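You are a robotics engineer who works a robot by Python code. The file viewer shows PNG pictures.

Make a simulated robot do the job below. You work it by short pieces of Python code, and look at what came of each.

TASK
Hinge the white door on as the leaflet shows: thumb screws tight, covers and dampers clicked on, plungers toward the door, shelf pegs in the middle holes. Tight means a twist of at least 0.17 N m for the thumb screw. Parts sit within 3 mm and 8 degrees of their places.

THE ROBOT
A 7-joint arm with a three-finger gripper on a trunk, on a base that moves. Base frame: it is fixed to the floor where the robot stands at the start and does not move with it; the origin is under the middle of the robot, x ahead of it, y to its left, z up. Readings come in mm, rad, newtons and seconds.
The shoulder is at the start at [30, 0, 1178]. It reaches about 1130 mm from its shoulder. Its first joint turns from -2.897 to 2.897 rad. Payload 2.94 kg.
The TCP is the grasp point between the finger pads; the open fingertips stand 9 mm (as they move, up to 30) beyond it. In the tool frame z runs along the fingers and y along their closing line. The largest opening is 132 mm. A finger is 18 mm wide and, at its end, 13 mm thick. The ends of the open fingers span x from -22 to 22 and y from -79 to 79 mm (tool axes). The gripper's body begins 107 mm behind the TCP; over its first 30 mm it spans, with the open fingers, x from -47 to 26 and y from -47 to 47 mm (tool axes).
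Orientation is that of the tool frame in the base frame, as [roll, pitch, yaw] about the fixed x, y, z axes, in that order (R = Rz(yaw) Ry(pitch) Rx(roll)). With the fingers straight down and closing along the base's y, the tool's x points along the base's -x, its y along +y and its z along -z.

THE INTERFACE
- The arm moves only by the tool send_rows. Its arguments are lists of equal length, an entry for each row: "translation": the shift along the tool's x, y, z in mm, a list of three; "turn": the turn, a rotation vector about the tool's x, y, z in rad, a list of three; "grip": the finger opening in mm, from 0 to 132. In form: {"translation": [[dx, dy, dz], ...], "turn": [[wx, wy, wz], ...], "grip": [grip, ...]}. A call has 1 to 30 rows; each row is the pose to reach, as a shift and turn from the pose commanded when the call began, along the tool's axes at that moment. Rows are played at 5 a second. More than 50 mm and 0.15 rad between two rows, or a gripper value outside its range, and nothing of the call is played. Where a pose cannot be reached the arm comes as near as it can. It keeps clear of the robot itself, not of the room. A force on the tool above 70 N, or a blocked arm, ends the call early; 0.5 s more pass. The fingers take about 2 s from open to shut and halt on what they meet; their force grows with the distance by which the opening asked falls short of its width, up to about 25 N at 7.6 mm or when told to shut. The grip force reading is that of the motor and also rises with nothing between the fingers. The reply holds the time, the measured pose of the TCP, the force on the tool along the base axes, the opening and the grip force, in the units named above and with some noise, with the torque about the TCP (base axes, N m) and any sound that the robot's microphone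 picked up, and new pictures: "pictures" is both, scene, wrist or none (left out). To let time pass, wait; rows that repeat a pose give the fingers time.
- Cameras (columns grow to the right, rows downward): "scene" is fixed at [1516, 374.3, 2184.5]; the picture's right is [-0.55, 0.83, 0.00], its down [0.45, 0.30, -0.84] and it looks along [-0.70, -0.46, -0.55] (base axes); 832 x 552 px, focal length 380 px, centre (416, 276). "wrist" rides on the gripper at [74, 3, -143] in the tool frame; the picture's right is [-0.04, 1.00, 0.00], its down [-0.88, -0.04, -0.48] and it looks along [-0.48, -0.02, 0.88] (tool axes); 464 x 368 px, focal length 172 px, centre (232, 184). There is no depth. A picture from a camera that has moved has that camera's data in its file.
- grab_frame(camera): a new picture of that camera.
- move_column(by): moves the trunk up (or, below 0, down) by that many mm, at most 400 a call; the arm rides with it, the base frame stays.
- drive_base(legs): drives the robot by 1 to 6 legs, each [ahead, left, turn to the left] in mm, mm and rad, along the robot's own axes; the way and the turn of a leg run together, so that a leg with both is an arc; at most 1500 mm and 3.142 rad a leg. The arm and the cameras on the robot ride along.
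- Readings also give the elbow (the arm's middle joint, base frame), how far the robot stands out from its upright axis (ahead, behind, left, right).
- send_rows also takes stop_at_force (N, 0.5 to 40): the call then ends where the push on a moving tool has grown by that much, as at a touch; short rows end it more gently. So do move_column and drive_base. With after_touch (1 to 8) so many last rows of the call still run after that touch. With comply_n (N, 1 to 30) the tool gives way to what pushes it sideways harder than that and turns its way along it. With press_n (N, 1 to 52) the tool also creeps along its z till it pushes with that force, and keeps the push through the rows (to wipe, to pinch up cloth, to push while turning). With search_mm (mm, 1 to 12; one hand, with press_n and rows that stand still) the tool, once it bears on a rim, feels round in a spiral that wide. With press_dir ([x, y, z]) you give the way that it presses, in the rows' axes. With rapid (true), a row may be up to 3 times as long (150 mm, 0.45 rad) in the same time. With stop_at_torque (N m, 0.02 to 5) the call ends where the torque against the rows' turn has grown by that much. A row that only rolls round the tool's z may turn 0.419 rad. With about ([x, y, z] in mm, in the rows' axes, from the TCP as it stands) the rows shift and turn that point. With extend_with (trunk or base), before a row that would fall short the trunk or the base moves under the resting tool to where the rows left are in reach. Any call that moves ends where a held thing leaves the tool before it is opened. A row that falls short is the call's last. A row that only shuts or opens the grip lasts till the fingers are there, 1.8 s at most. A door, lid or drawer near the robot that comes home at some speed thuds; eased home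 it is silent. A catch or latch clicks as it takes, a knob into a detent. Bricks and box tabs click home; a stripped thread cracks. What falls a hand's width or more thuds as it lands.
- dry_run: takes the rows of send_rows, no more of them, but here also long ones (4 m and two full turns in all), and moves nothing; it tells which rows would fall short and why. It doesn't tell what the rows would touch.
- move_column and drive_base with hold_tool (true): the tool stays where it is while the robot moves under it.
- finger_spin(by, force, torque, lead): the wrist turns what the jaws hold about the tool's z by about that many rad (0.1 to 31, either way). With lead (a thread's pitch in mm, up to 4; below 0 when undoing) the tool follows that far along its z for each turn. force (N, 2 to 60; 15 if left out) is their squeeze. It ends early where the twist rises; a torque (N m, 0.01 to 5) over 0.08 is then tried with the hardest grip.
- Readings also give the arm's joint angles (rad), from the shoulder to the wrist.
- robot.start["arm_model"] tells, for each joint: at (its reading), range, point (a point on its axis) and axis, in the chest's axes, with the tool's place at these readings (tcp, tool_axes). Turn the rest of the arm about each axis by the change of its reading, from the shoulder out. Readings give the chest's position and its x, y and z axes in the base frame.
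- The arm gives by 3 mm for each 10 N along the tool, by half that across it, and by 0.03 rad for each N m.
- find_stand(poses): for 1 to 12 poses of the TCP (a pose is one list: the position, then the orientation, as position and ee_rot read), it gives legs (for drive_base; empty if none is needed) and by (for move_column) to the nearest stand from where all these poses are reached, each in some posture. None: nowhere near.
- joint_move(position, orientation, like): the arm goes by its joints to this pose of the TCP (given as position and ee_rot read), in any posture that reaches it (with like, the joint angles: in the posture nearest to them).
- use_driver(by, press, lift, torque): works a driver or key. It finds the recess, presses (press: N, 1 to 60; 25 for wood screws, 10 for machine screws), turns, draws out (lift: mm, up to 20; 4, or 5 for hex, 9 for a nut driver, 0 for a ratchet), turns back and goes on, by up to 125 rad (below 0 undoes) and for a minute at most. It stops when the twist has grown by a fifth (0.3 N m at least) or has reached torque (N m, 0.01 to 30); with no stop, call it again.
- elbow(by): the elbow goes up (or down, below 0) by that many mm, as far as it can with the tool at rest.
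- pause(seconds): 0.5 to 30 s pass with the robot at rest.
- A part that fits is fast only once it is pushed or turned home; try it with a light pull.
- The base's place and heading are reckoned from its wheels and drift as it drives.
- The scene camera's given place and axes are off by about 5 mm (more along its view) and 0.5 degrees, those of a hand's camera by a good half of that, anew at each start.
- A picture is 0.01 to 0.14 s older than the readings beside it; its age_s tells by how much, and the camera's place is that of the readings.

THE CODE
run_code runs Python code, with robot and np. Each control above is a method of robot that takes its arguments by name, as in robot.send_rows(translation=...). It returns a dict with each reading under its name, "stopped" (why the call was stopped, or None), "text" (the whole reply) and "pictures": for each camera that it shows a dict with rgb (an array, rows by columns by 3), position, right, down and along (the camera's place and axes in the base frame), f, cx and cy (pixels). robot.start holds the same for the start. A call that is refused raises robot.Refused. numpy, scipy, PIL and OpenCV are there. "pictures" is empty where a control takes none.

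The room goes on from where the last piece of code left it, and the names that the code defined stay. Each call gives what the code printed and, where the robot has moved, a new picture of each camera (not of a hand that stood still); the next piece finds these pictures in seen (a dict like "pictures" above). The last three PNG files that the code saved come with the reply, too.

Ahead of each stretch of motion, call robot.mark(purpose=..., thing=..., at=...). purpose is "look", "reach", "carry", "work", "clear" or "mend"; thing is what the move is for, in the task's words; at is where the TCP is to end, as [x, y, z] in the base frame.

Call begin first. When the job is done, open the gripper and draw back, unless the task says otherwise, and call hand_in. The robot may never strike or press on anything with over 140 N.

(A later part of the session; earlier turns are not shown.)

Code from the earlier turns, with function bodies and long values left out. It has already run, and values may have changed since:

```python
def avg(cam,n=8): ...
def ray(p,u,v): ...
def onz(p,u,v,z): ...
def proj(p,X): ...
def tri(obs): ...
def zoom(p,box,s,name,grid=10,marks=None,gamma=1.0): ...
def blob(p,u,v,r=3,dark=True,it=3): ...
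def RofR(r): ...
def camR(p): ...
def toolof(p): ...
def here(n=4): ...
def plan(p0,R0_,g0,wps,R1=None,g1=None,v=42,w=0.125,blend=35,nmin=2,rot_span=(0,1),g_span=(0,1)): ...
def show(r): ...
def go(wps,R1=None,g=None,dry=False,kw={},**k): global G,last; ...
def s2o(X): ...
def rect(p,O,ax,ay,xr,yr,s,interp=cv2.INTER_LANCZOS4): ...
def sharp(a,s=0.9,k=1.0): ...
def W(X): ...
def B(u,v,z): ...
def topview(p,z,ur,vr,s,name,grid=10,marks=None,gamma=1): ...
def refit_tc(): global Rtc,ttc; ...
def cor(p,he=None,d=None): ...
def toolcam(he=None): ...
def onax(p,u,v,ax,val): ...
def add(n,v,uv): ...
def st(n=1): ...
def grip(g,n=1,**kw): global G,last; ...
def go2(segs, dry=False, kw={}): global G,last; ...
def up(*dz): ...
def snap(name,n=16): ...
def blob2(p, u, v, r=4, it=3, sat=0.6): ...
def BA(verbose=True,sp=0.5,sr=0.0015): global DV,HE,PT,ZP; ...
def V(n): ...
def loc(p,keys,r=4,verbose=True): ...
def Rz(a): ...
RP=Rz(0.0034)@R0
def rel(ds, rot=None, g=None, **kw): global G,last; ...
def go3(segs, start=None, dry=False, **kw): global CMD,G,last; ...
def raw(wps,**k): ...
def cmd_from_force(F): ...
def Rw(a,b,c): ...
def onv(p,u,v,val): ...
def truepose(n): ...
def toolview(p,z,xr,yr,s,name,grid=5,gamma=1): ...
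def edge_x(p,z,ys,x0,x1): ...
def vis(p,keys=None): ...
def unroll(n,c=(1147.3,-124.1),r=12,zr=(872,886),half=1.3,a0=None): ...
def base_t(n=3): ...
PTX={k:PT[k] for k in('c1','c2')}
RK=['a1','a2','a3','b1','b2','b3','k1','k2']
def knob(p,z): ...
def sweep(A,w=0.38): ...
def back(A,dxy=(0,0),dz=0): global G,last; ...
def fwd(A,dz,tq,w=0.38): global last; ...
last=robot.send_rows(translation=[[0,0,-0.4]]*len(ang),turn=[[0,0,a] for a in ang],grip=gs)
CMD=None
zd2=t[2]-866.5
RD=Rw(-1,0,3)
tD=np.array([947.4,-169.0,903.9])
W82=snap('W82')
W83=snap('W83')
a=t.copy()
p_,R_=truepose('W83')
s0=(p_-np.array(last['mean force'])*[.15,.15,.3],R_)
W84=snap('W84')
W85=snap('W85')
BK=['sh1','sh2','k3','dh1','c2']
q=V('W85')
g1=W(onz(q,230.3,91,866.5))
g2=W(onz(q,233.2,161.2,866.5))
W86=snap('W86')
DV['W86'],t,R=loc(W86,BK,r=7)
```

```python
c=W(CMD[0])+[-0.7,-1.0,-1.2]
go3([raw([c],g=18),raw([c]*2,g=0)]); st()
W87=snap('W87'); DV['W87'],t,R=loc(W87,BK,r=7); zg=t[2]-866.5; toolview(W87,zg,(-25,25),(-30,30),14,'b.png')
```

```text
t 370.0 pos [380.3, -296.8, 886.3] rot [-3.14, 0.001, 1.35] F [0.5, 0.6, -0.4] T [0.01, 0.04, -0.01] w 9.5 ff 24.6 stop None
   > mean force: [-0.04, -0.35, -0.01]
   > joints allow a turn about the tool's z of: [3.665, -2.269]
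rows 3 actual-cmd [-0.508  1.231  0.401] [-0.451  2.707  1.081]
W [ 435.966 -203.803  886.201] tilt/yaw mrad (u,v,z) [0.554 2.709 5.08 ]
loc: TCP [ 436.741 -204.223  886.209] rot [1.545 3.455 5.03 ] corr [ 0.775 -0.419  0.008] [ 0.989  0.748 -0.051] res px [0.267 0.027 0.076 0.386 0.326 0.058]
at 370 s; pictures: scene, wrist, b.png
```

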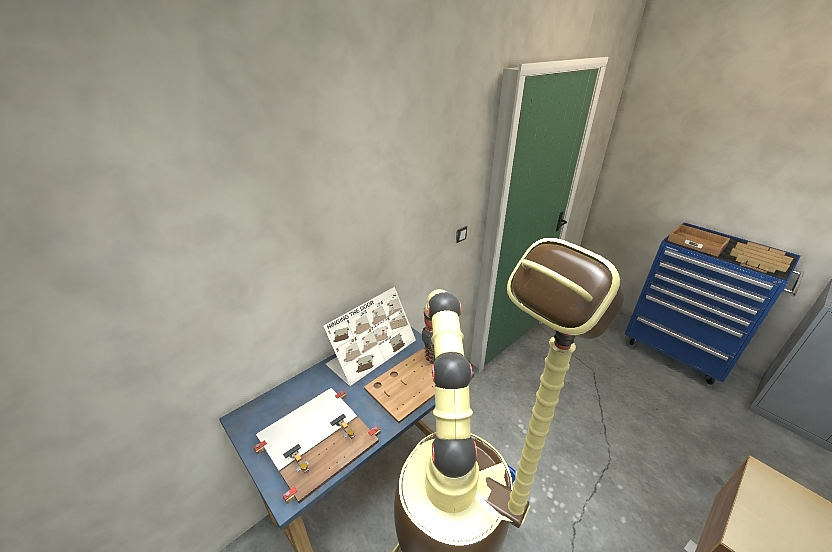

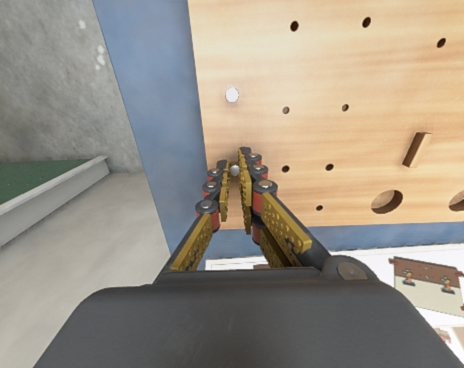

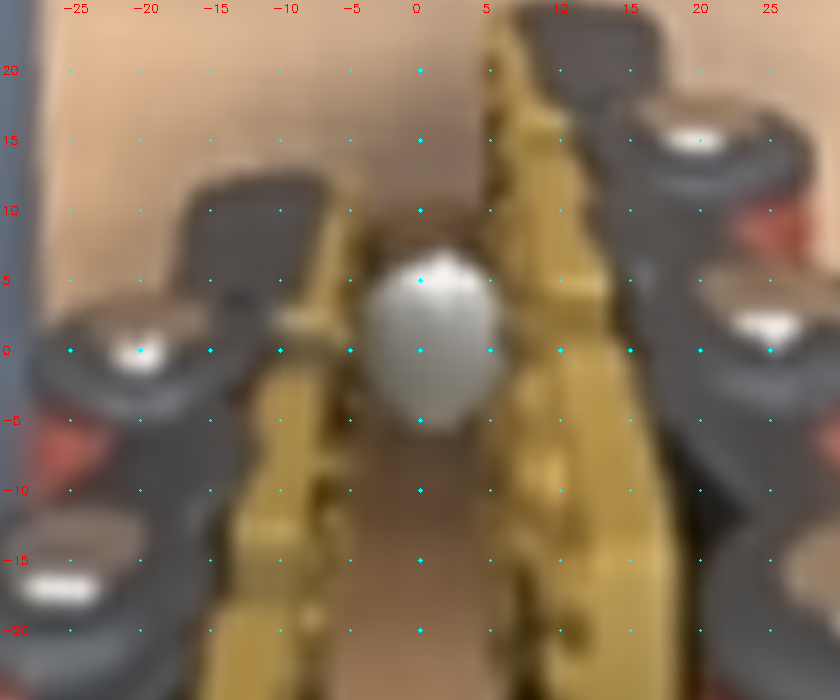

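```python
RG=Rw(0.5,1,3); tG=np.array([PT['a2'][0]-1.15,PT['a2'][1]-0.3,t[2]+2.6]); print(tG)
robot.mark(purpose='carry',thing='shelf peg',at=B(*tG).tolist())
go3([raw([t+[0,0,z] for z in(3,8,15)]),dict(wps=[t+[0,0,50],(1035,-143,946),(tG[0],tG[1],908)],R=RG,blend=24),raw([(tG[0],tG[1],z) for z in(905.5,904.5,904)])],start=truepose('W87')); st()
W88=snap('W88'); DV['W88'],t,R=loc(W88,['b1','b2','b3'],r=5); toolview(W88,zg,(-25,40),(-40,40),10,'b.png'); zoom(W88,(100,60,364,240),5,'a.png',grid=20)
```

```text
[1046.322 -142.589  888.809]
t 375.9 pos [987.1, -375.2, 906.4] rot [3.14, 0.0, 1.35] F [0.6, 1.0, -0.2] T [0.03, 0.0, 0.02] w 9.5 ff 24.9 stop None
   > joints allow a turn about the tool's z of: [2.618, -3.316]
rows 25 actual-cmd [ 0.416 -2.466  2.653] [-0.808 -1.978  2.74 ]
W [1046.738 -145.055  906.653] tilt/yaw mrad (u,v,z) [-0.312 -0.976  5.74 ]
loc: TCP [1046.901 -143.858  906.701] rot [ 0.102 -0.974  5.301] corr [0.163 1.196 0.048] [ 0.414  0.004 -0.438] res px [0.054 0.104 0.038]
at 376 s; pictures: scene, wrist, b.png, a.png
```

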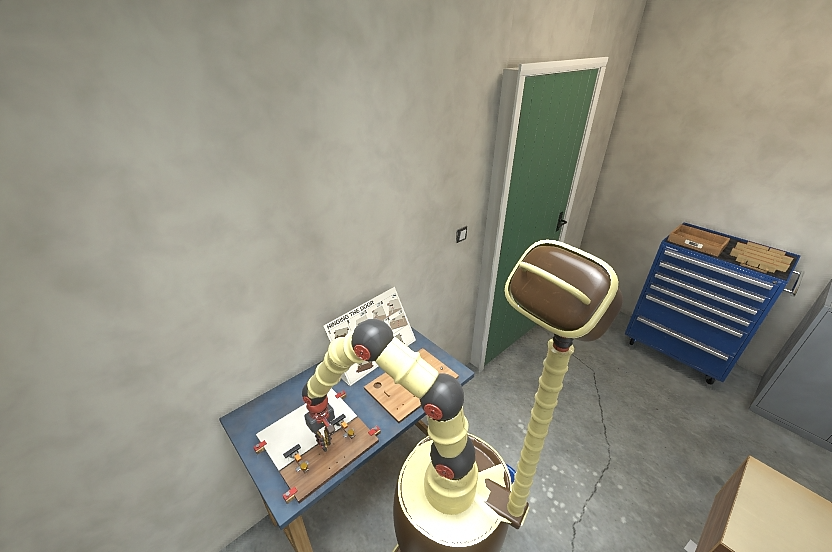

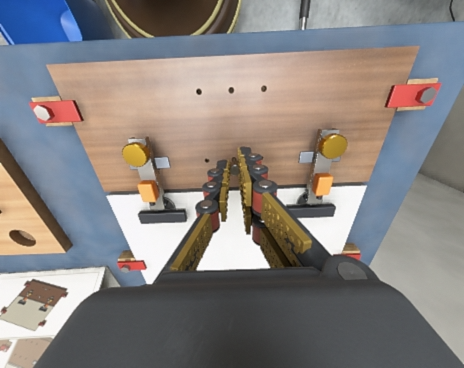

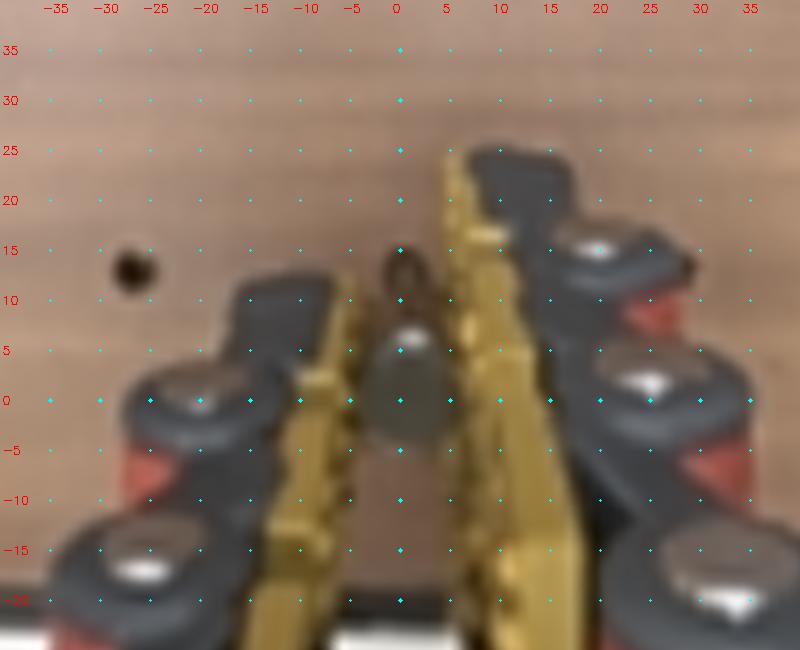

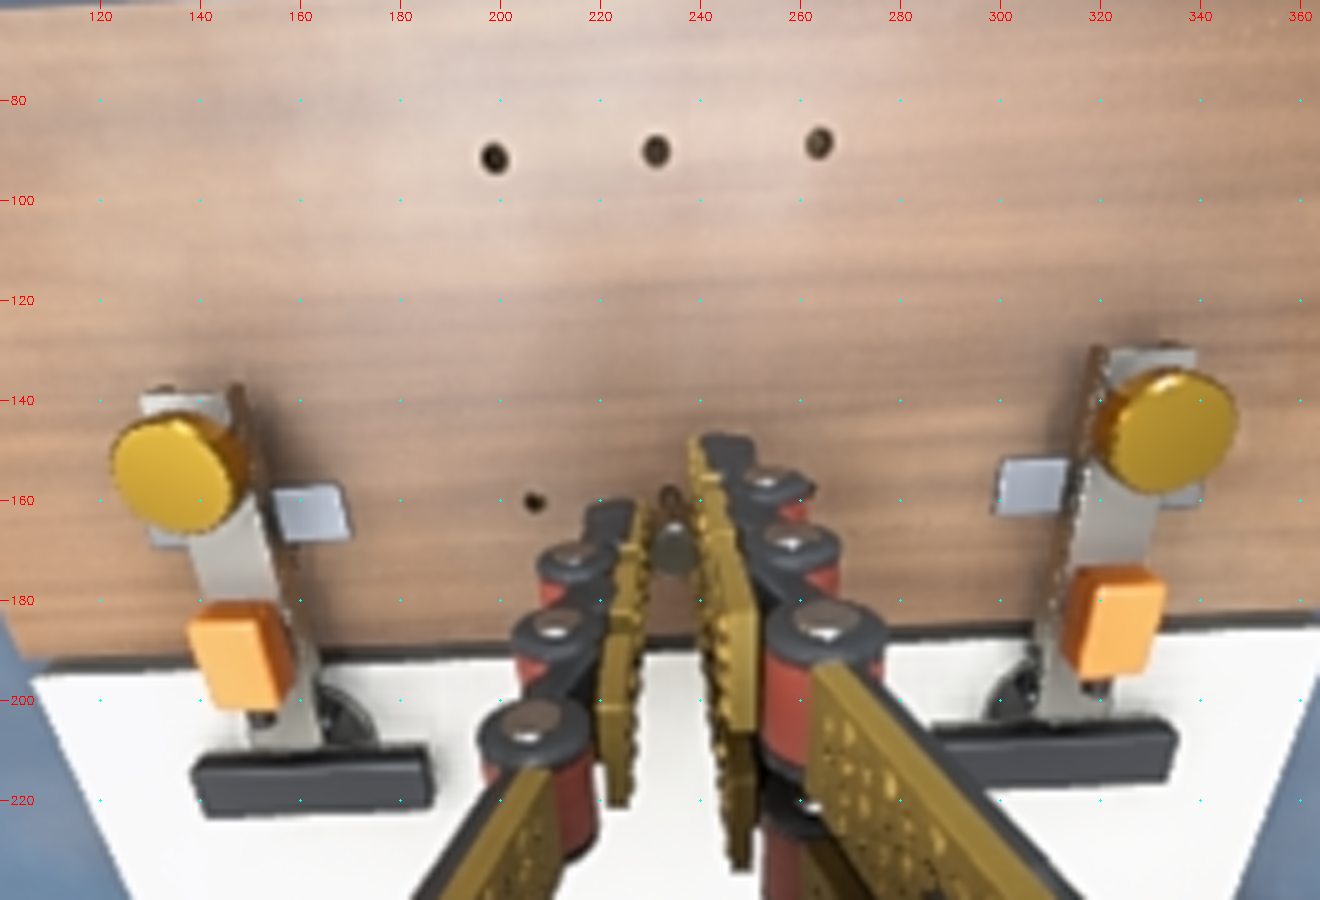

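```python
DV['W88'],t,R=loc(W88,['b1','b2','b3','a1'],r=4.5); p_,R_=truepose('W88')
go3([raw([(tG[0],tG[1],z) for z in (904.5,902.5,901,899.5,898,896.5,895,893.5,892,890.5,889,888,887,886)],R=RG)],start=(p_+B(0,0.2,0),R_),stop_at_force=3); st()
W89=snap('W89'); DV['W89'],t,R=loc(W89,['b1','b2','b3'],r=5); toolview(W89,zg,(-25,40),(-40,40),10,'b.png',gamma=0.7)
```

```text
loc: TCP [1046.864 -143.854  906.693] rot [ 0.104 -0.984  4.943] corr [0.126 1.2   0.04 ] [ 0.416 -0.007 -0.796] res px [0.042 0.118 0.028 0.042]
t 378.5 pos [987.2, -374.8, 894.0] rot [3.138, 0.002, 1.35] F [1.4, -1.7, -0.5] T [-0.07, -0.06, -0.02] w 9.5 ff 25.0 stop stopped in row 10: the force on the tool changed by as much as was asked; the commanded pose now lies on the row's line, as far along as the tool got
   > joints allow a turn about the tool's z of: [2.618, -3.316]
   > stopped in row 10: the force on the tool changed by as much as was asked; the commanded pose now lies on the row's line, as far along as the tool got
W [1046.219 -141.674  895.343] tilt/yaw mrad (u,v,z) [-4.261 -2.478  5.329]
loc: TCP [1045.888 -142.036  895.075] rot [-4.525 -2.321  5.078] corr [-0.331 -0.361 -0.268] [-0.263  0.156 -0.252] res px [0.011 0.038 0.056]
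at 378 s; pictures: scene, wrist, b.png
```

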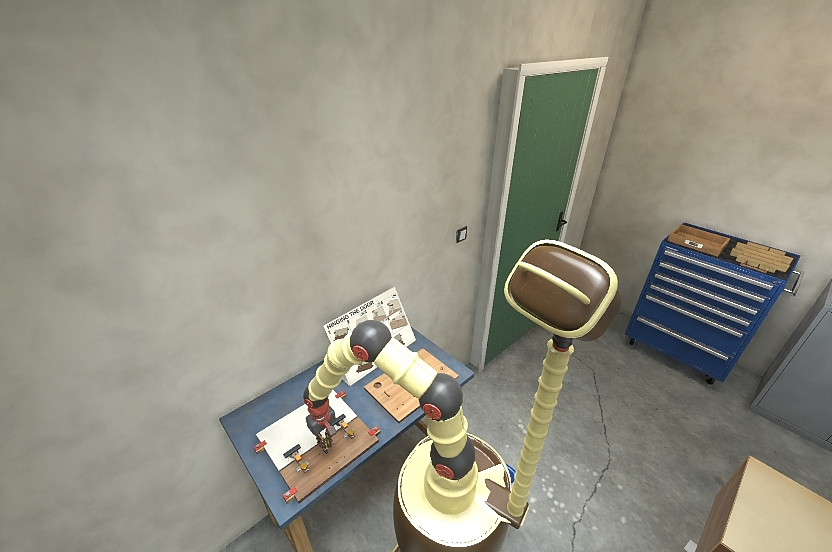

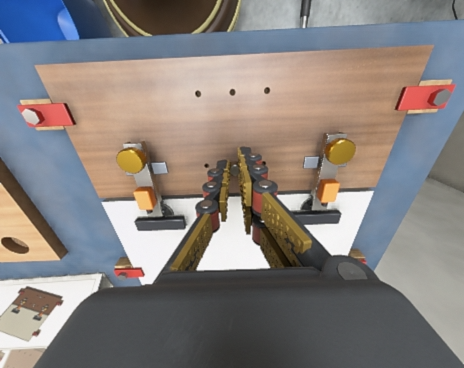

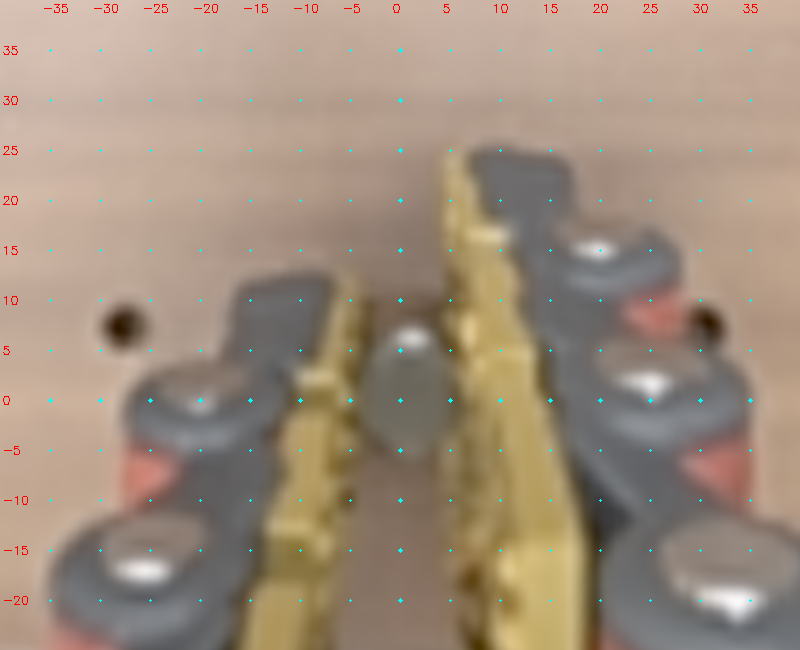

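```python
rel([(0.55,-0.7,0)]+[(0.55,-0.7,-z) for z in (1,2.5,4,5.5,7,8,9,10)],stop_at_force=6); st()
W90=snap('W90'); DV['W90'],t,R=loc(W90,['b1','b2','b3'],r=5); toolview(W90,zg,(-25,40),(-40,40),10,'b.png',gamma=0.7)
```

```text
t 380.9 pos [987.2, -372.7, 888.0] rot [3.14, 0.002, 1.35] F [1.0, -1.4, -0.7] T [-0.03, -0.04, 0.01] w 9.5 ff 24.4 stop stopped in row 9: the force on the tool changed by as much as was asked; the commanded pose now lies on the row's line, as far along as the tool got
   > joints allow a turn about the tool's z of: [2.618, -3.316]
   > stopped in row 9: the force on the tool changed by as much as was asked; the commanded pose now lies on the row's line, as far along as the tool got
W [1045.419 -143.532  888.458] tilt/yaw mrad (u,v,z) [-4.47  -2.668  5.093]
loc: TCP [1045.781 -142.263  888.441] rot [-4.226 -2.724  4.89 ] corr [ 0.362  1.269 -0.018] [ 0.245 -0.056 -0.202] res px [0.021 0.047 0.023]
at 381 s; pictures: scene, wrist, b.png
```

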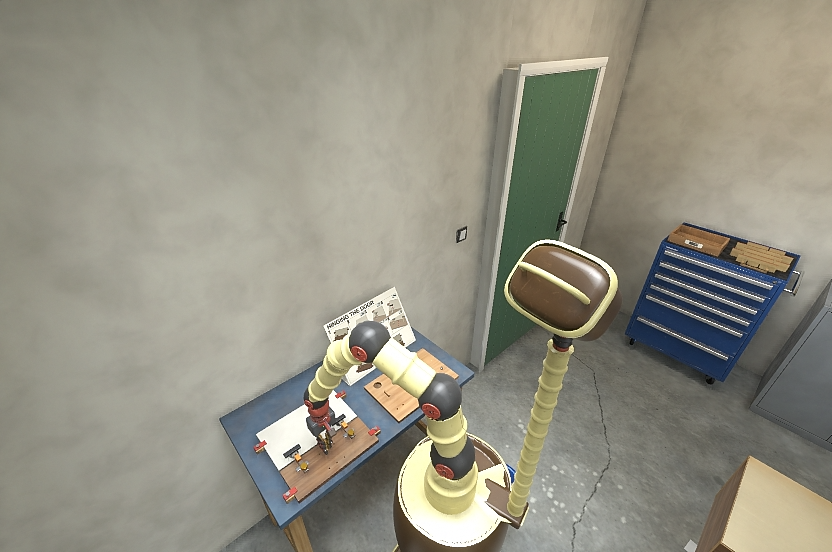

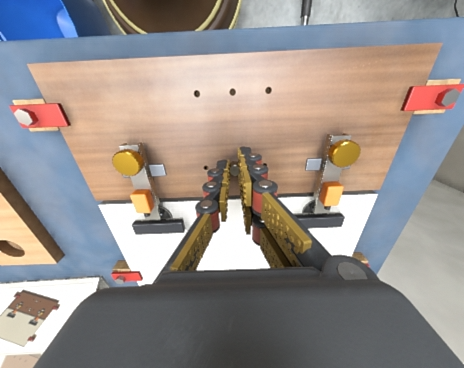

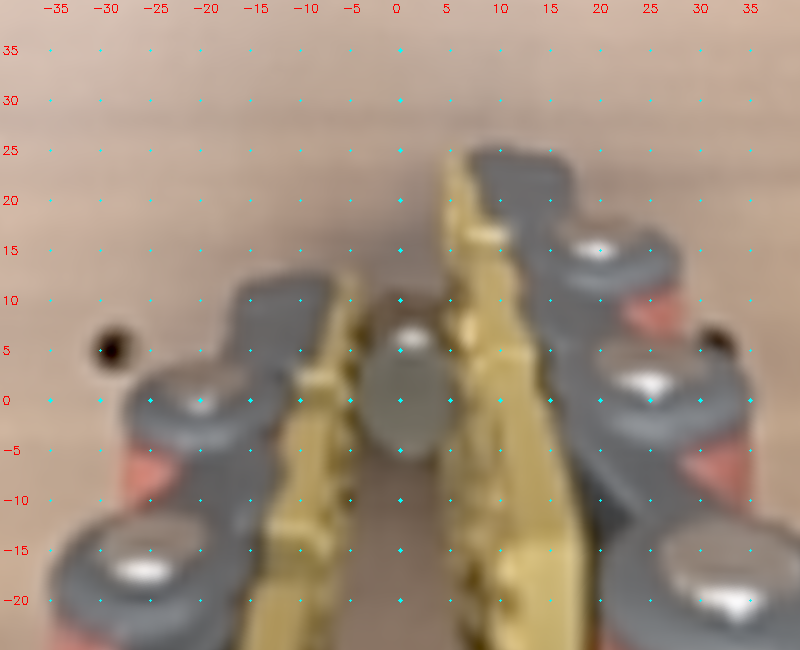

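```python
a=t.copy(); p_,R_=truepose('W90')
robot.mark(purpose='work',thing='shelf peg',at=B(*a).tolist())
go3([raw([a+[0,0,-2.5],a+[0,0,-4.5],a+[0,0,-4.5]])],start=(p_+[-0.1,0.2,0.2],R_))
W91=snap('W91'); DV['W91'],t,R=loc(W91,['b1','b2','b3'],r=5)
robot.mark(purpose='clear',thing='shelf peg',at=B(*(a+[0,0,20])).tolist())
go3([raw([a+[0,0,0]]),raw([a+[0,0,1]],g=24),raw([a+[0,0,7],a+[0,0,21]])])
W92=snap('W92'); DV['W92'],t,R=loc(W92,['b1','b2','b3'],r=5); topview(V('W92'),869.1,(1025,1070),(-165,-120),10,'a.png',grid=5,marks=[PT['a2'][:2]])
robot.mark(purpose='reach',thing='shelf peg',at=B(g1[0]-1,g1[1],887).tolist())
go3([dict(wps=[(1035,-142,938),(480,-135,928),(g1[0]-1,g1[1],911)],R=RP,g=30,blend=22),raw([(g1[0]-1,g1[1],z) for z in(909,908)])],start=truepose('W92')); st()
W93=snap('W93'); zoom(W93,(100,0,464,260),4,'b.png',grid=20)
```

```text
t 381.5 pos [987.1, -372.8, 887.9] rot [3.138, 0.0, 1.35] F [3.9, 0.2, 8.9] T [0.07, -0.07, 0.0] w 9.5 ff 24.9 stop None
   > joints allow a turn about the tool's z of: [2.618, -3.316]
rows 3 actual-cmd [-0.906 -1.061  5.573] [ 2.993 -0.869 -0.025]
loc: TCP [1045.755 -142.399  888.651] rot [-1.462 -3.707  4.589] corr [ 0.881  0.926 -0.862] [-0.226 -0.108 -0.271] res px [0.063 0.072 0.111]
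t 382.8 pos [987.9, -373.9, 911.4] rot [3.138, -0.001, 1.35] F [-0.1, -0.3, -0.9] T [-0.01, -0.02, -0.02] w 23.5 ff 0.0 stop None
   > joints allow a turn about the tool's z of: [2.618, -3.316]
rows 4 actual-cmd [0.723 0.954 0.76 ] [ 3.238  0.824 -0.459]
loc: TCP [1046.393 -141.76   910.067] rot [-1.251 -1.809  4.283] corr [-0.111 -0.45  -0.133] [-0.265  0.098 -0.145] res px [0.008 0.048 0.045]
t 387.8 pos [395.8, -226.9, 907.2] rot [-3.141, -0.001, 1.349] F [0.6, 0.3, 0.3] T [0.0, 0.01, -0.03] w 29.9 ff 0.1 stop None
   > joints allow a turn about the tool's z of: [3.665, -2.094]
rows 20 actual-cmd [-1.117  1.057 -2.586] [ 0.329  1.531 -1.287]
W [ 435.376 -133.031  905.414] tilt/yaw mrad (u,v,z) [0.331 1.53  2.113]
at 388 s; pictures: scene, wrist, a.png, b.png
```

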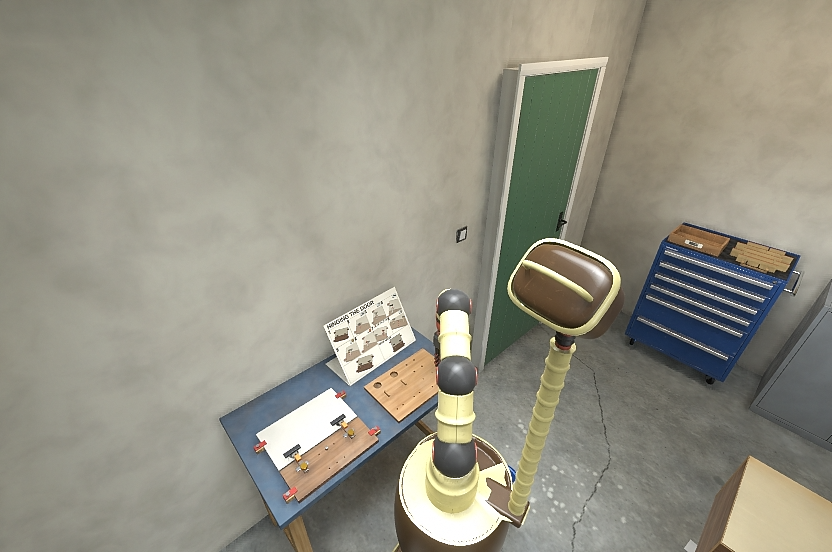

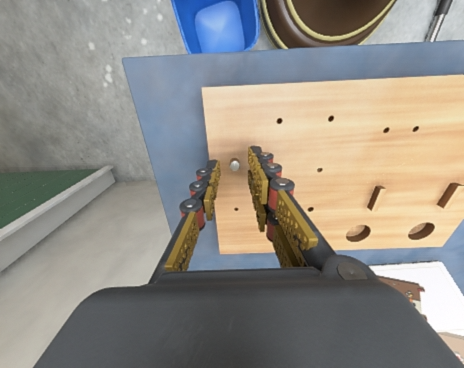

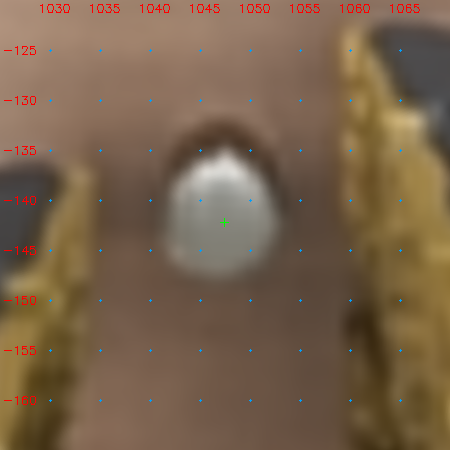

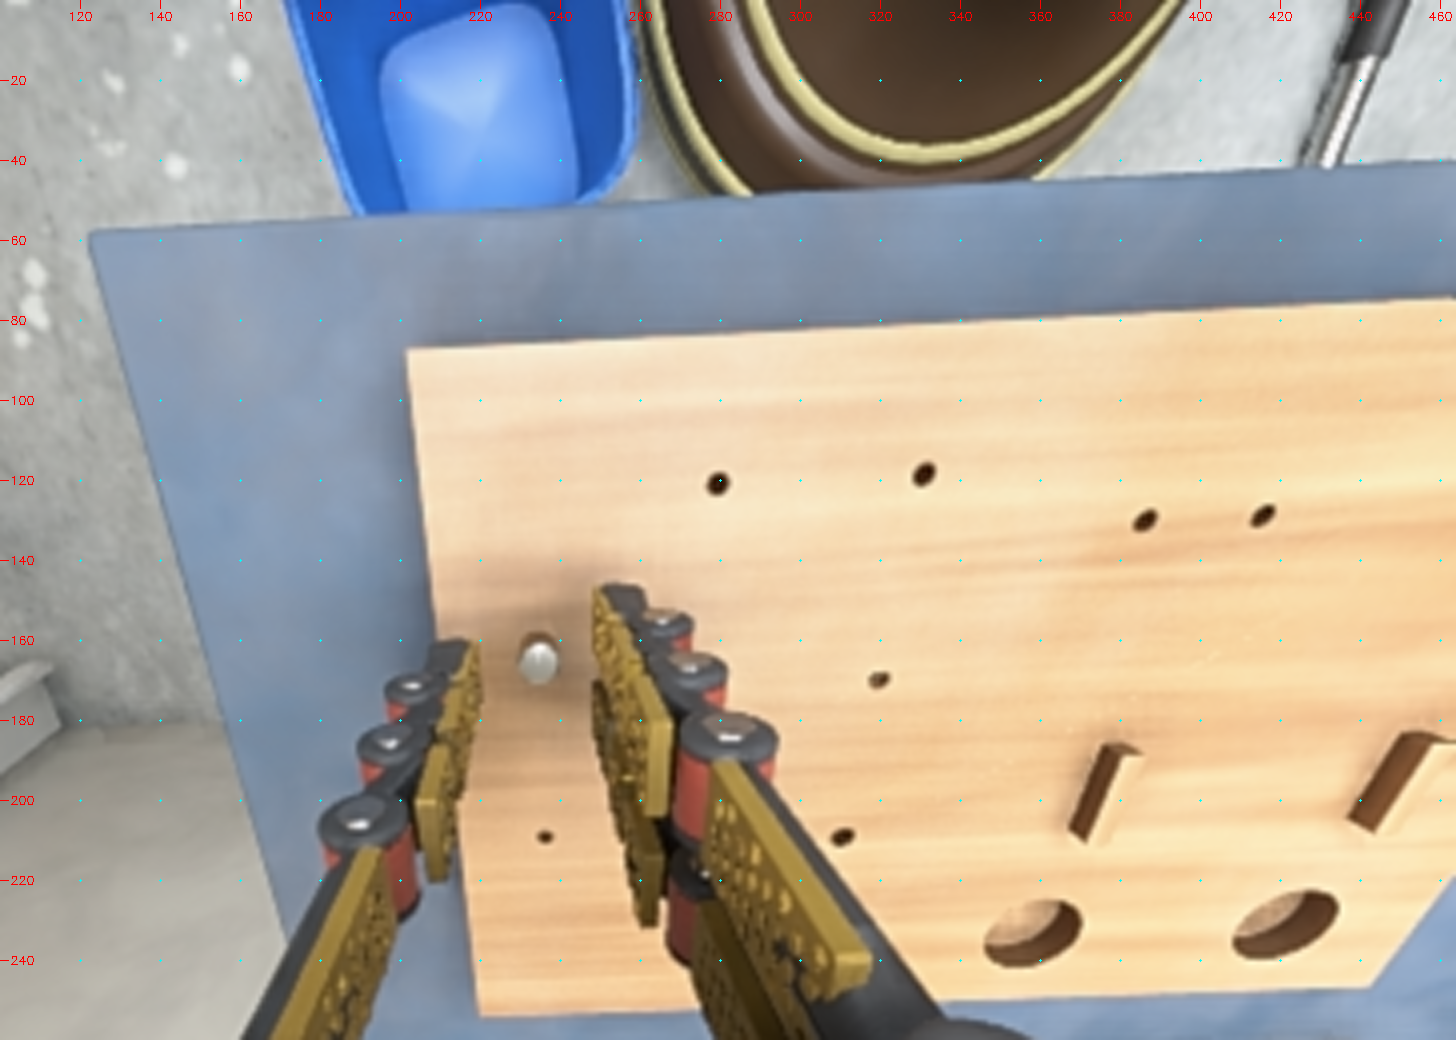

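```python
BK=['sh1','sh2','k3','k4','dh1','c2']; DV['W93'],t,R=loc(W93,BK,r=5); q=V('W93'); print(W(onz(q,234.7,165.8,866.5)))
go3([dict(wps=[(g1[0]-1.1,g1[1]-0.2,897),(g1[0]-1.1,g1[1]-0.2,887.3)],R=Rw(0,0,3),g=22,v=7,blend=4),raw([(g1[0]-1.1,g1[1]-0.2,887)])],start=truepose('W93'),stop_at_force=4); st()
W94=snap('W94'); DV['W94'],t,R=loc(W94,BK,r=5.5); toolview(W94,t[2]-866.5,(-25,25),(-30,30),14,'b.png')
```

```text
loc: TCP [ 436.45 -131.68  906.18] rot [1.006 0.626 3.171] corr [1.074 1.352 0.767] [ 0.676 -0.904  1.057] res px [0.188 0.099 0.031 0.004 0.225 0.119]
[ 437.486 -134.032  866.5  ]
t 389.4 pos [393.5, -230.5, 887.7] rot [-3.141, 0.003, 1.347] F [-0.7, -0.4, 0.0] T [0.02, -0.03, 0.0] w 23.7 ff 0.1 stop None
   > joints allow a turn about the tool's z of: [3.665, -2.094]
rows 7 actual-cmd [-1.477 -2.129  1.842] [-1.289  3.733  1.186]
W [ 434.916 -136.418  888.842] tilt/yaw mrad (u,v,z) [-1.283  3.734  4.186]
loc: TCP [ 435.353 -136.008  888.022] rot [-0.804  4.481  3.426] corr [ 0.438  0.411 -0.82 ] [ 0.476  0.747 -0.762] res px [0.184 0.049 0.066 0.063 0.238 0.216]
at 389 s; pictures: scene, wrist, b.png
```

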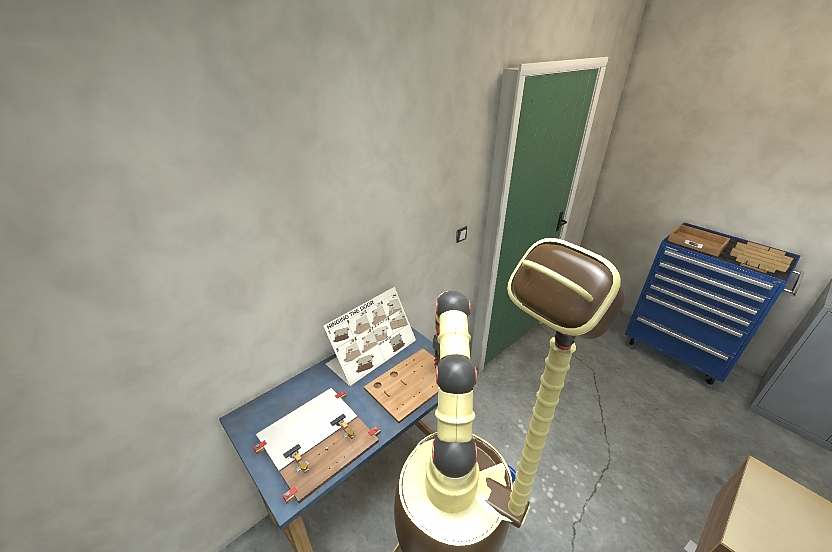

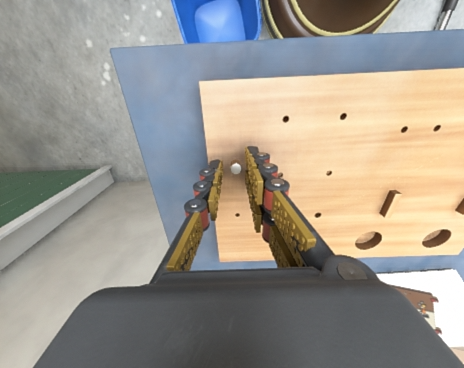

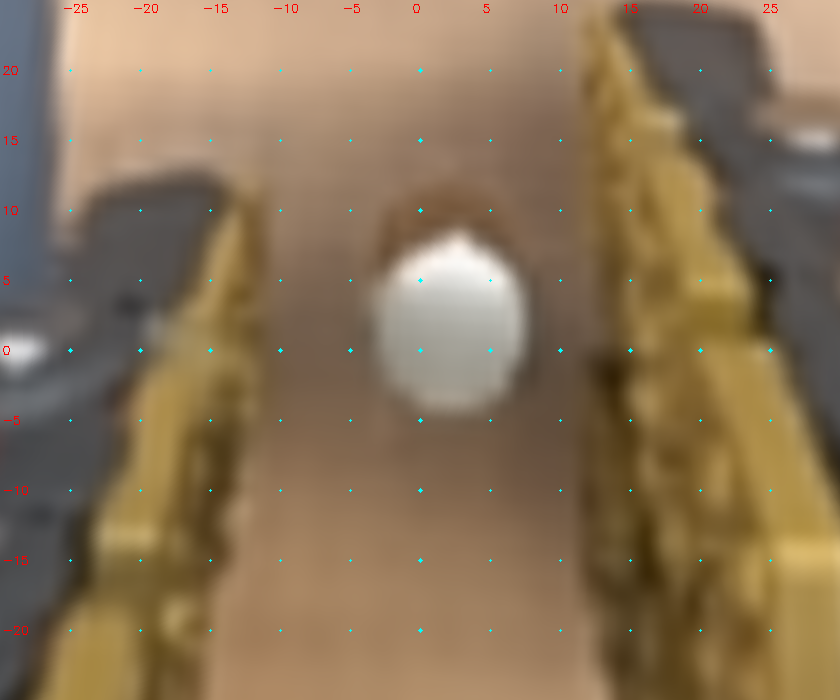

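```python
c=W(CMD[0])+[1.0,1.5,-0.8]
go3([raw([c],g=18),raw([c]*2,g=0)]); st()
assert 8.5<last['grip_width']<11
W95=snap('W95'); DV['W95'],t,R=loc(W95,BK,r=5.5); zg=t[2]-866.5; toolview(W95,zg,(-25,25),(-30,30),12,'a.png')
RG=Rw(0,0,3); tG=np.array([PT['b2'][0]-1.45,PT['b2'][1]-0.2,t[2]+2.4]); print(tG)
seg=[raw([t+[0,0,z] for z in(3,8,15)]),dict(wps=[t+[0,0,48],(1030,-72,942),(tG[0],tG[1],908)],R=RG,blend=24),raw([(tG[0],tG[1],z) for z in(905,904,903.5)])]
robot.mark(purpose='carry',thing='shelf peg',at=B(*tG).tolist())
go3(seg,start=truepose('W95'),dry=True)
```

```text
t 390.7 pos [395.9, -229.8, 886.3] rot [-3.141, 0.001, 1.347] F [0.3, 0.2, -0.6] T [-0.02, 0.03, -0.01] w 10.3 ff 24.7 stop None
   > mean force: [-0.01, -0.37, -0.19]
   > joints allow a turn about the tool's z of: [3.665, -2.094]
rows 3 actual-cmd [-1.901 -2.984 -0.087] [-0.955  2.679  1.872]
W [ 435.492 -135.773  886.113] tilt/yaw mrad (u,v,z) [-0.951  2.681  4.872]
loc: TCP [ 436.769 -135.157  886.395] rot [0.036 1.768 3.719] corr [1.277 0.616 0.282] [ 0.988 -0.911 -1.154] res px [0.182 0.025 0.012 0.062 0.411 0.157]
[1045.863  -70.651  888.795]
25 every row is in reach
at 391 s; pictures: scene, wrist, a.png
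```

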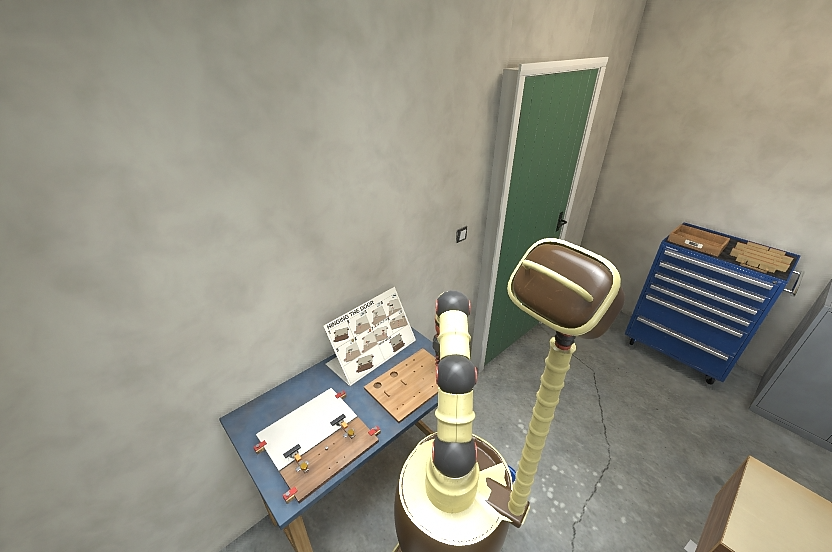

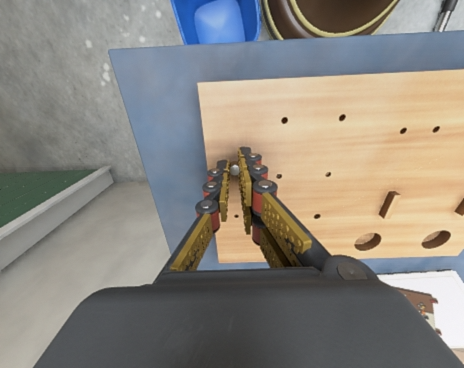

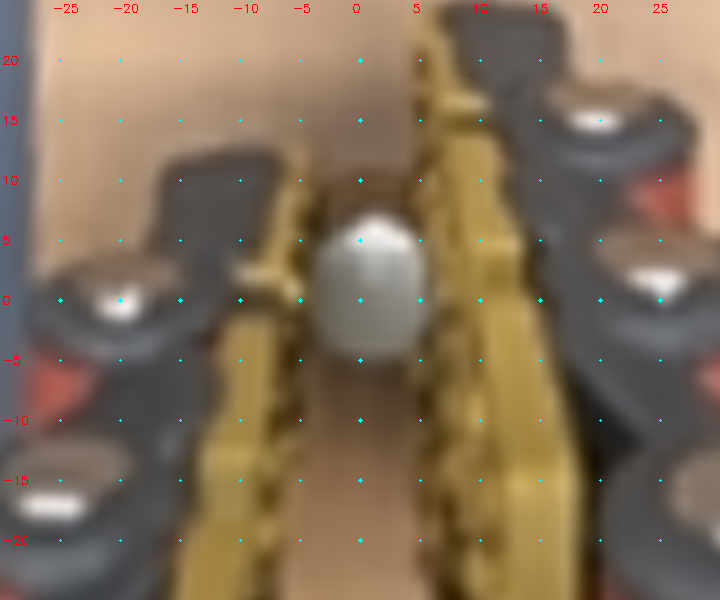

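```python
go3(seg,start=truepose('W95')); st()
W96=snap('W96'); toolview(W96,zg,(-25,40),(-40,40),10,'b.png',gamma=0.7); zoom(W96,(40,80,440,260),4,'a.png',grid=20,marks=[proj(cor(W96),B(*PT[k])) for k in RK[:6]])
```

```text
t 396.6 pos [1004.0, -305.7, 906.5] rot [3.139, 0.0, 1.347] F [-0.4, 0.2, 0.3] T [-0.01, -0.03, -0.02] w 10.3 ff 25.1 stop None
   > joints allow a turn about the tool's z of: [2.443, -3.316]
rows 25 actual-cmd [-0.3   -2.451  3.252] [-1.645 -0.898 -0.123]
W [1045.563  -73.102  906.752] tilt/yaw mrad (u,v,z) [-1.647 -0.896  2.877]
at 397 s; pictures: scene, wrist, b.png, a.png
```

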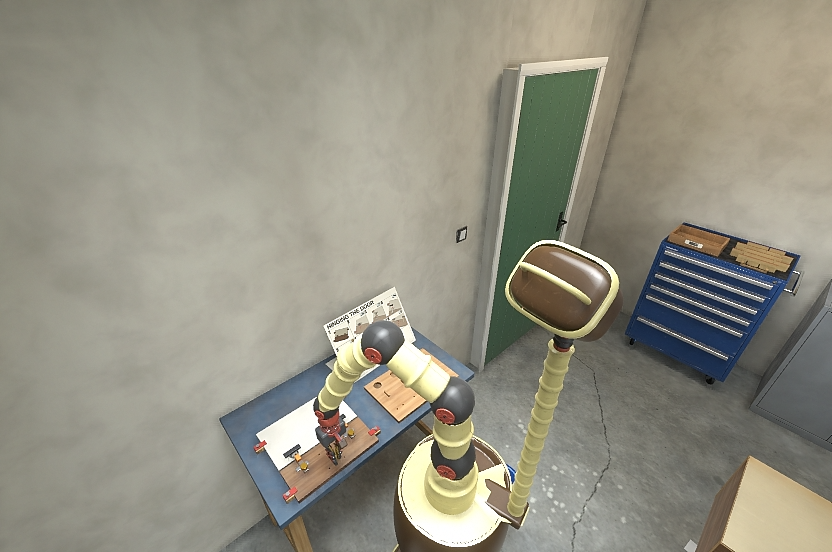

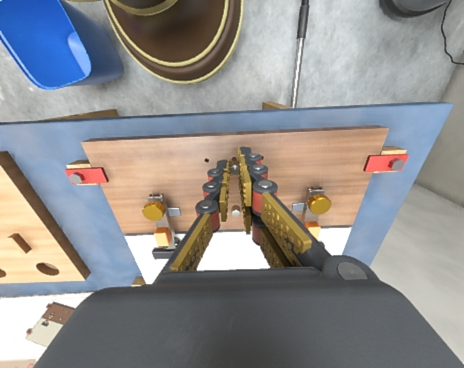

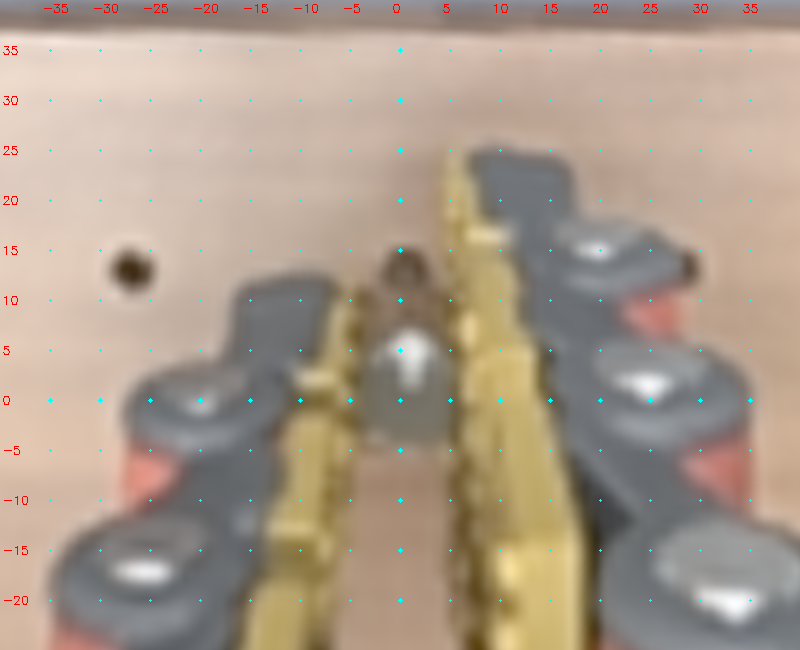

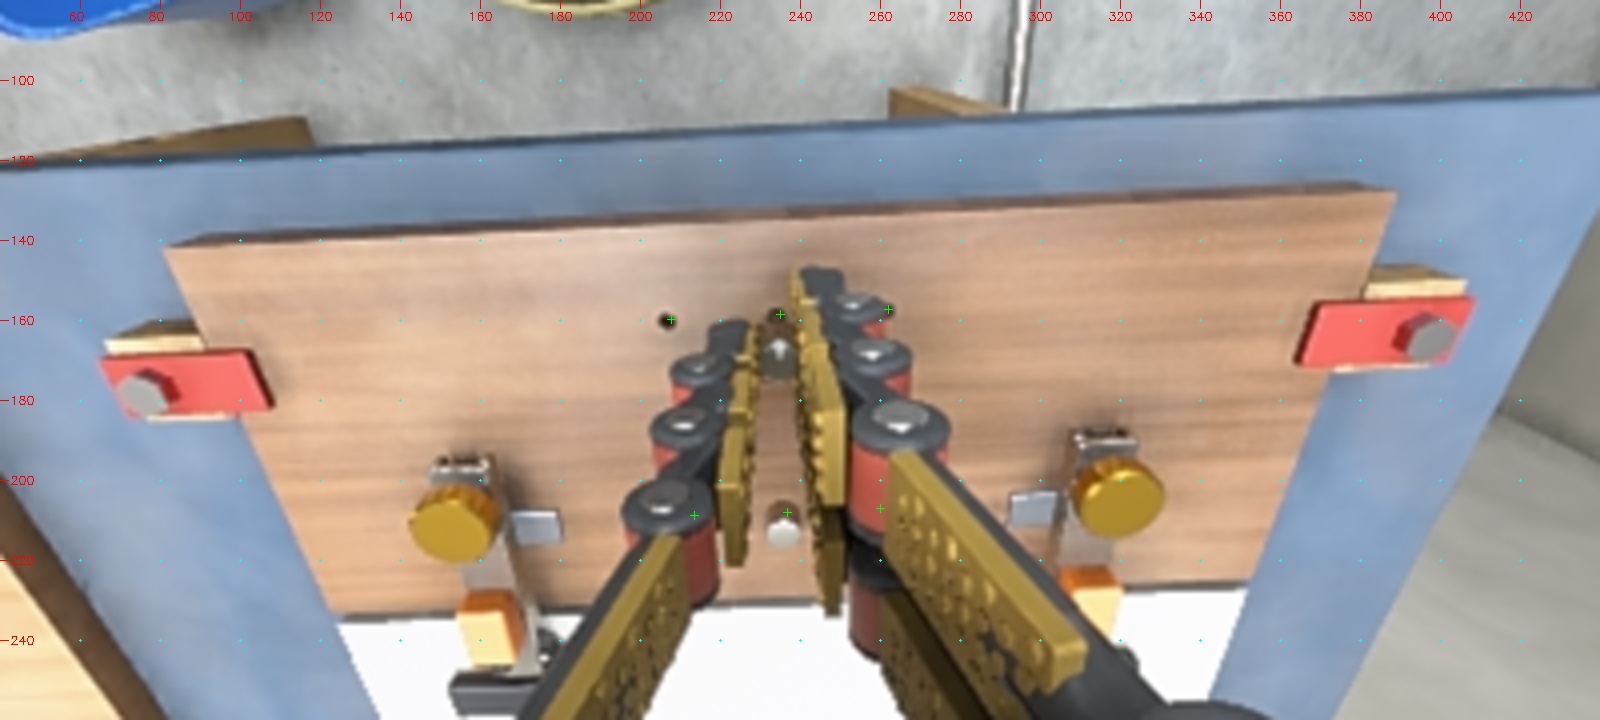

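```python
DV['W96'],t,R=loc(W96,['b1'],r=4.5); print(blob2(W96,206.8,160.2),blob2(W88,206.8,160.2))
tG=np.array([1046.3,-70.9,888.7]); p_,R_=truepose('W96')
go3([raw([(tG[0],tG[1],z) for z in (904.5,902,899.5,898,896.5,895,893.5,892,890.5,889,887.5,886.5,885.5)],R=RG)],start=(p_+B(0,0.2,0),R_),stop_at_force=6); st()
W97=snap('W97'); DV['W97'],t,R=loc(W97,['b1'],r=3.2); toolview(W97,zg,(-25,40),(-40,40),10,'b.png',gamma=0.7)
```

```text
loc: TCP [1046.653  -72.302  906.348] rot [-1.373 -1.317  2.686] corr [ 1.09   0.8   -0.404] [ 0.274 -0.421 -0.19 ] res px [0.045]
[206.864 160.507] [207.006 160.625]
t 399.6 pos [1003.7, -304.5, 889.2] rot [3.139, 0.0, 1.347] F [-0.5, 0.4, 1.3] T [0.0, 0.03, 0.01] w 10.3 ff 24.6 stop stopped in row 13: the force on the tool changed by as much as was asked; the commanded pose now lies on the row's line, as far along as the tool got
   > joints allow a turn about the tool's z of: [2.443, -3.316]
   > stopped in row 13: the force on the tool changed by as much as was asked; the commanded pose now lies on the row's line, as far along as the tool got
W [1045.02   -70.163  889.507] tilt/yaw mrad (u,v,z) [-3.748 -1.775  2.551]
loc: TCP [1045.877  -70.701  889.576] rot [-3.875 -1.96   2.669] corr [ 0.857 -0.538  0.069] [-0.127 -0.185  0.118] res px [0.04]
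at 400 s; pictures: scene, wrist, b.png
```

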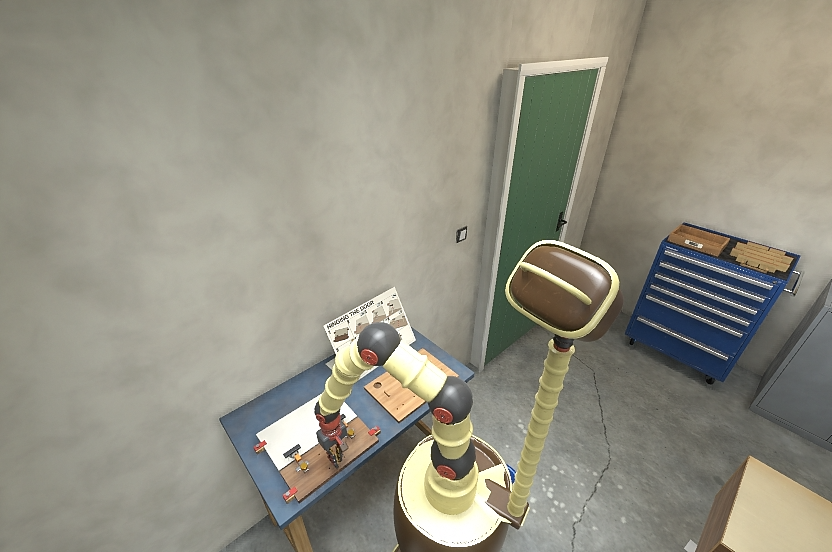

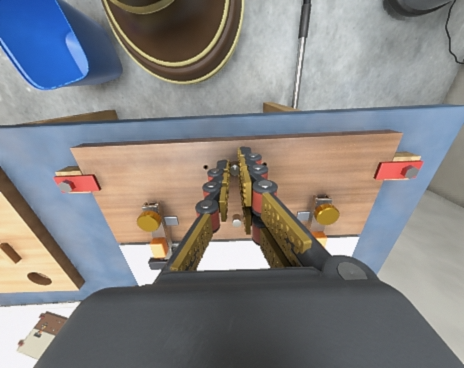

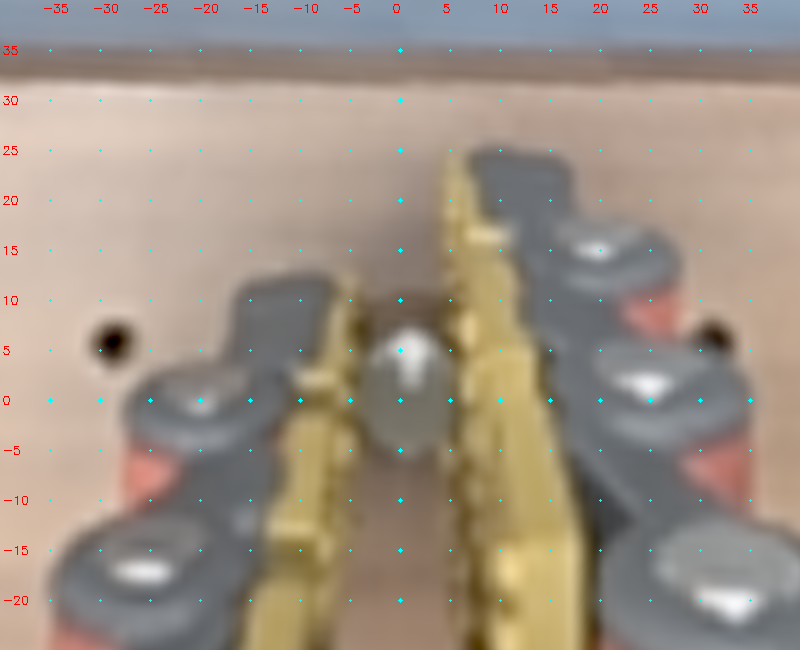

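```python
a=t.copy(); p_,R_=truepose('W97')
robot.mark(purpose='work',thing='shelf peg',at=B(*a).tolist())
go3([raw([a+[0,0,-2.5],a+[0,0,-4.8],a+[0,0,-4.8]])],start=(p_+[0,0,-0.3],R_))
robot.mark(purpose='clear',thing='shelf peg',at=B(1047,-215,985).tolist())
go3([raw([a+[0,0,0]]),raw([a+[0,0,1]],g=24),raw([a+[0,0,7],a+[0,0,20]]),dict(wps=[a+[0,0,65],(1047,-215,985)],g=132,v=28,g_span=(0.15,0.9))]); st()
W98=snap('W98',24); DV['W98'],t,R=loc(W98,['a1','a3','b1','b3'],r=4); q=V('W98')
zoom(W98,(110,20,360,190),7,'a.png',grid=0,marks=[proj(q,B(*x)) for x in [(1047.5,-142.2,869.2),(1047.35,-70.4,869.2),(947.4,-124.6,883.2),(1147.3,-124.15,883.2),(947.45,-169.5,882.4),(1147.25,-169,882.4),(947.7,-218.4,866.8),(1147.5,-217.9,866.8)]])
S9=avg('scene',12); zoom(S9,(210,270,560,552),4,'b.png',grid=0)
```

```text
t 400.3 pos [1003.5, -304.6, 889.1] rot [3.138, 0.0, 1.347] F [2.7, 2.6, 15.4] T [0.1, -0.07, 0.04] w 10.3 ff 24.6 stop None
   > joints allow a turn about the tool's z of: [2.443, -3.316]
rows 3 actual-cmd [ 0.231 -0.736  4.171] [ 2.207 -1.188  1.484]
t 403.5 pos [972.7, -445.6, 982.3] rot [3.141, -0.001, 1.344] F [-0.5, 0.2, 0.6] T [0.04, 0.03, 0.02] w 131.6 ff 0.0 stop None
   > joints allow a turn about the tool's z of: [2.618, -3.316]
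rows 14 actual-cmd [-0.293  0.892 -2.373] [ 5.241  0.681 -1.948]
W [1046.707 -214.108  982.627] tilt/yaw mrad (u,v,z) [ 1.365 -1.282  0.718]
loc: TCP [1047.167 -214.961  982.721] rot [ 0.589 -1.825  1.515] corr [ 0.46  -0.853  0.094] [-0.776 -0.544  0.797] res px [0.028 0.115 0.037 0.038]
at 403 s; pictures: scene, wrist, a.png, b.png
```

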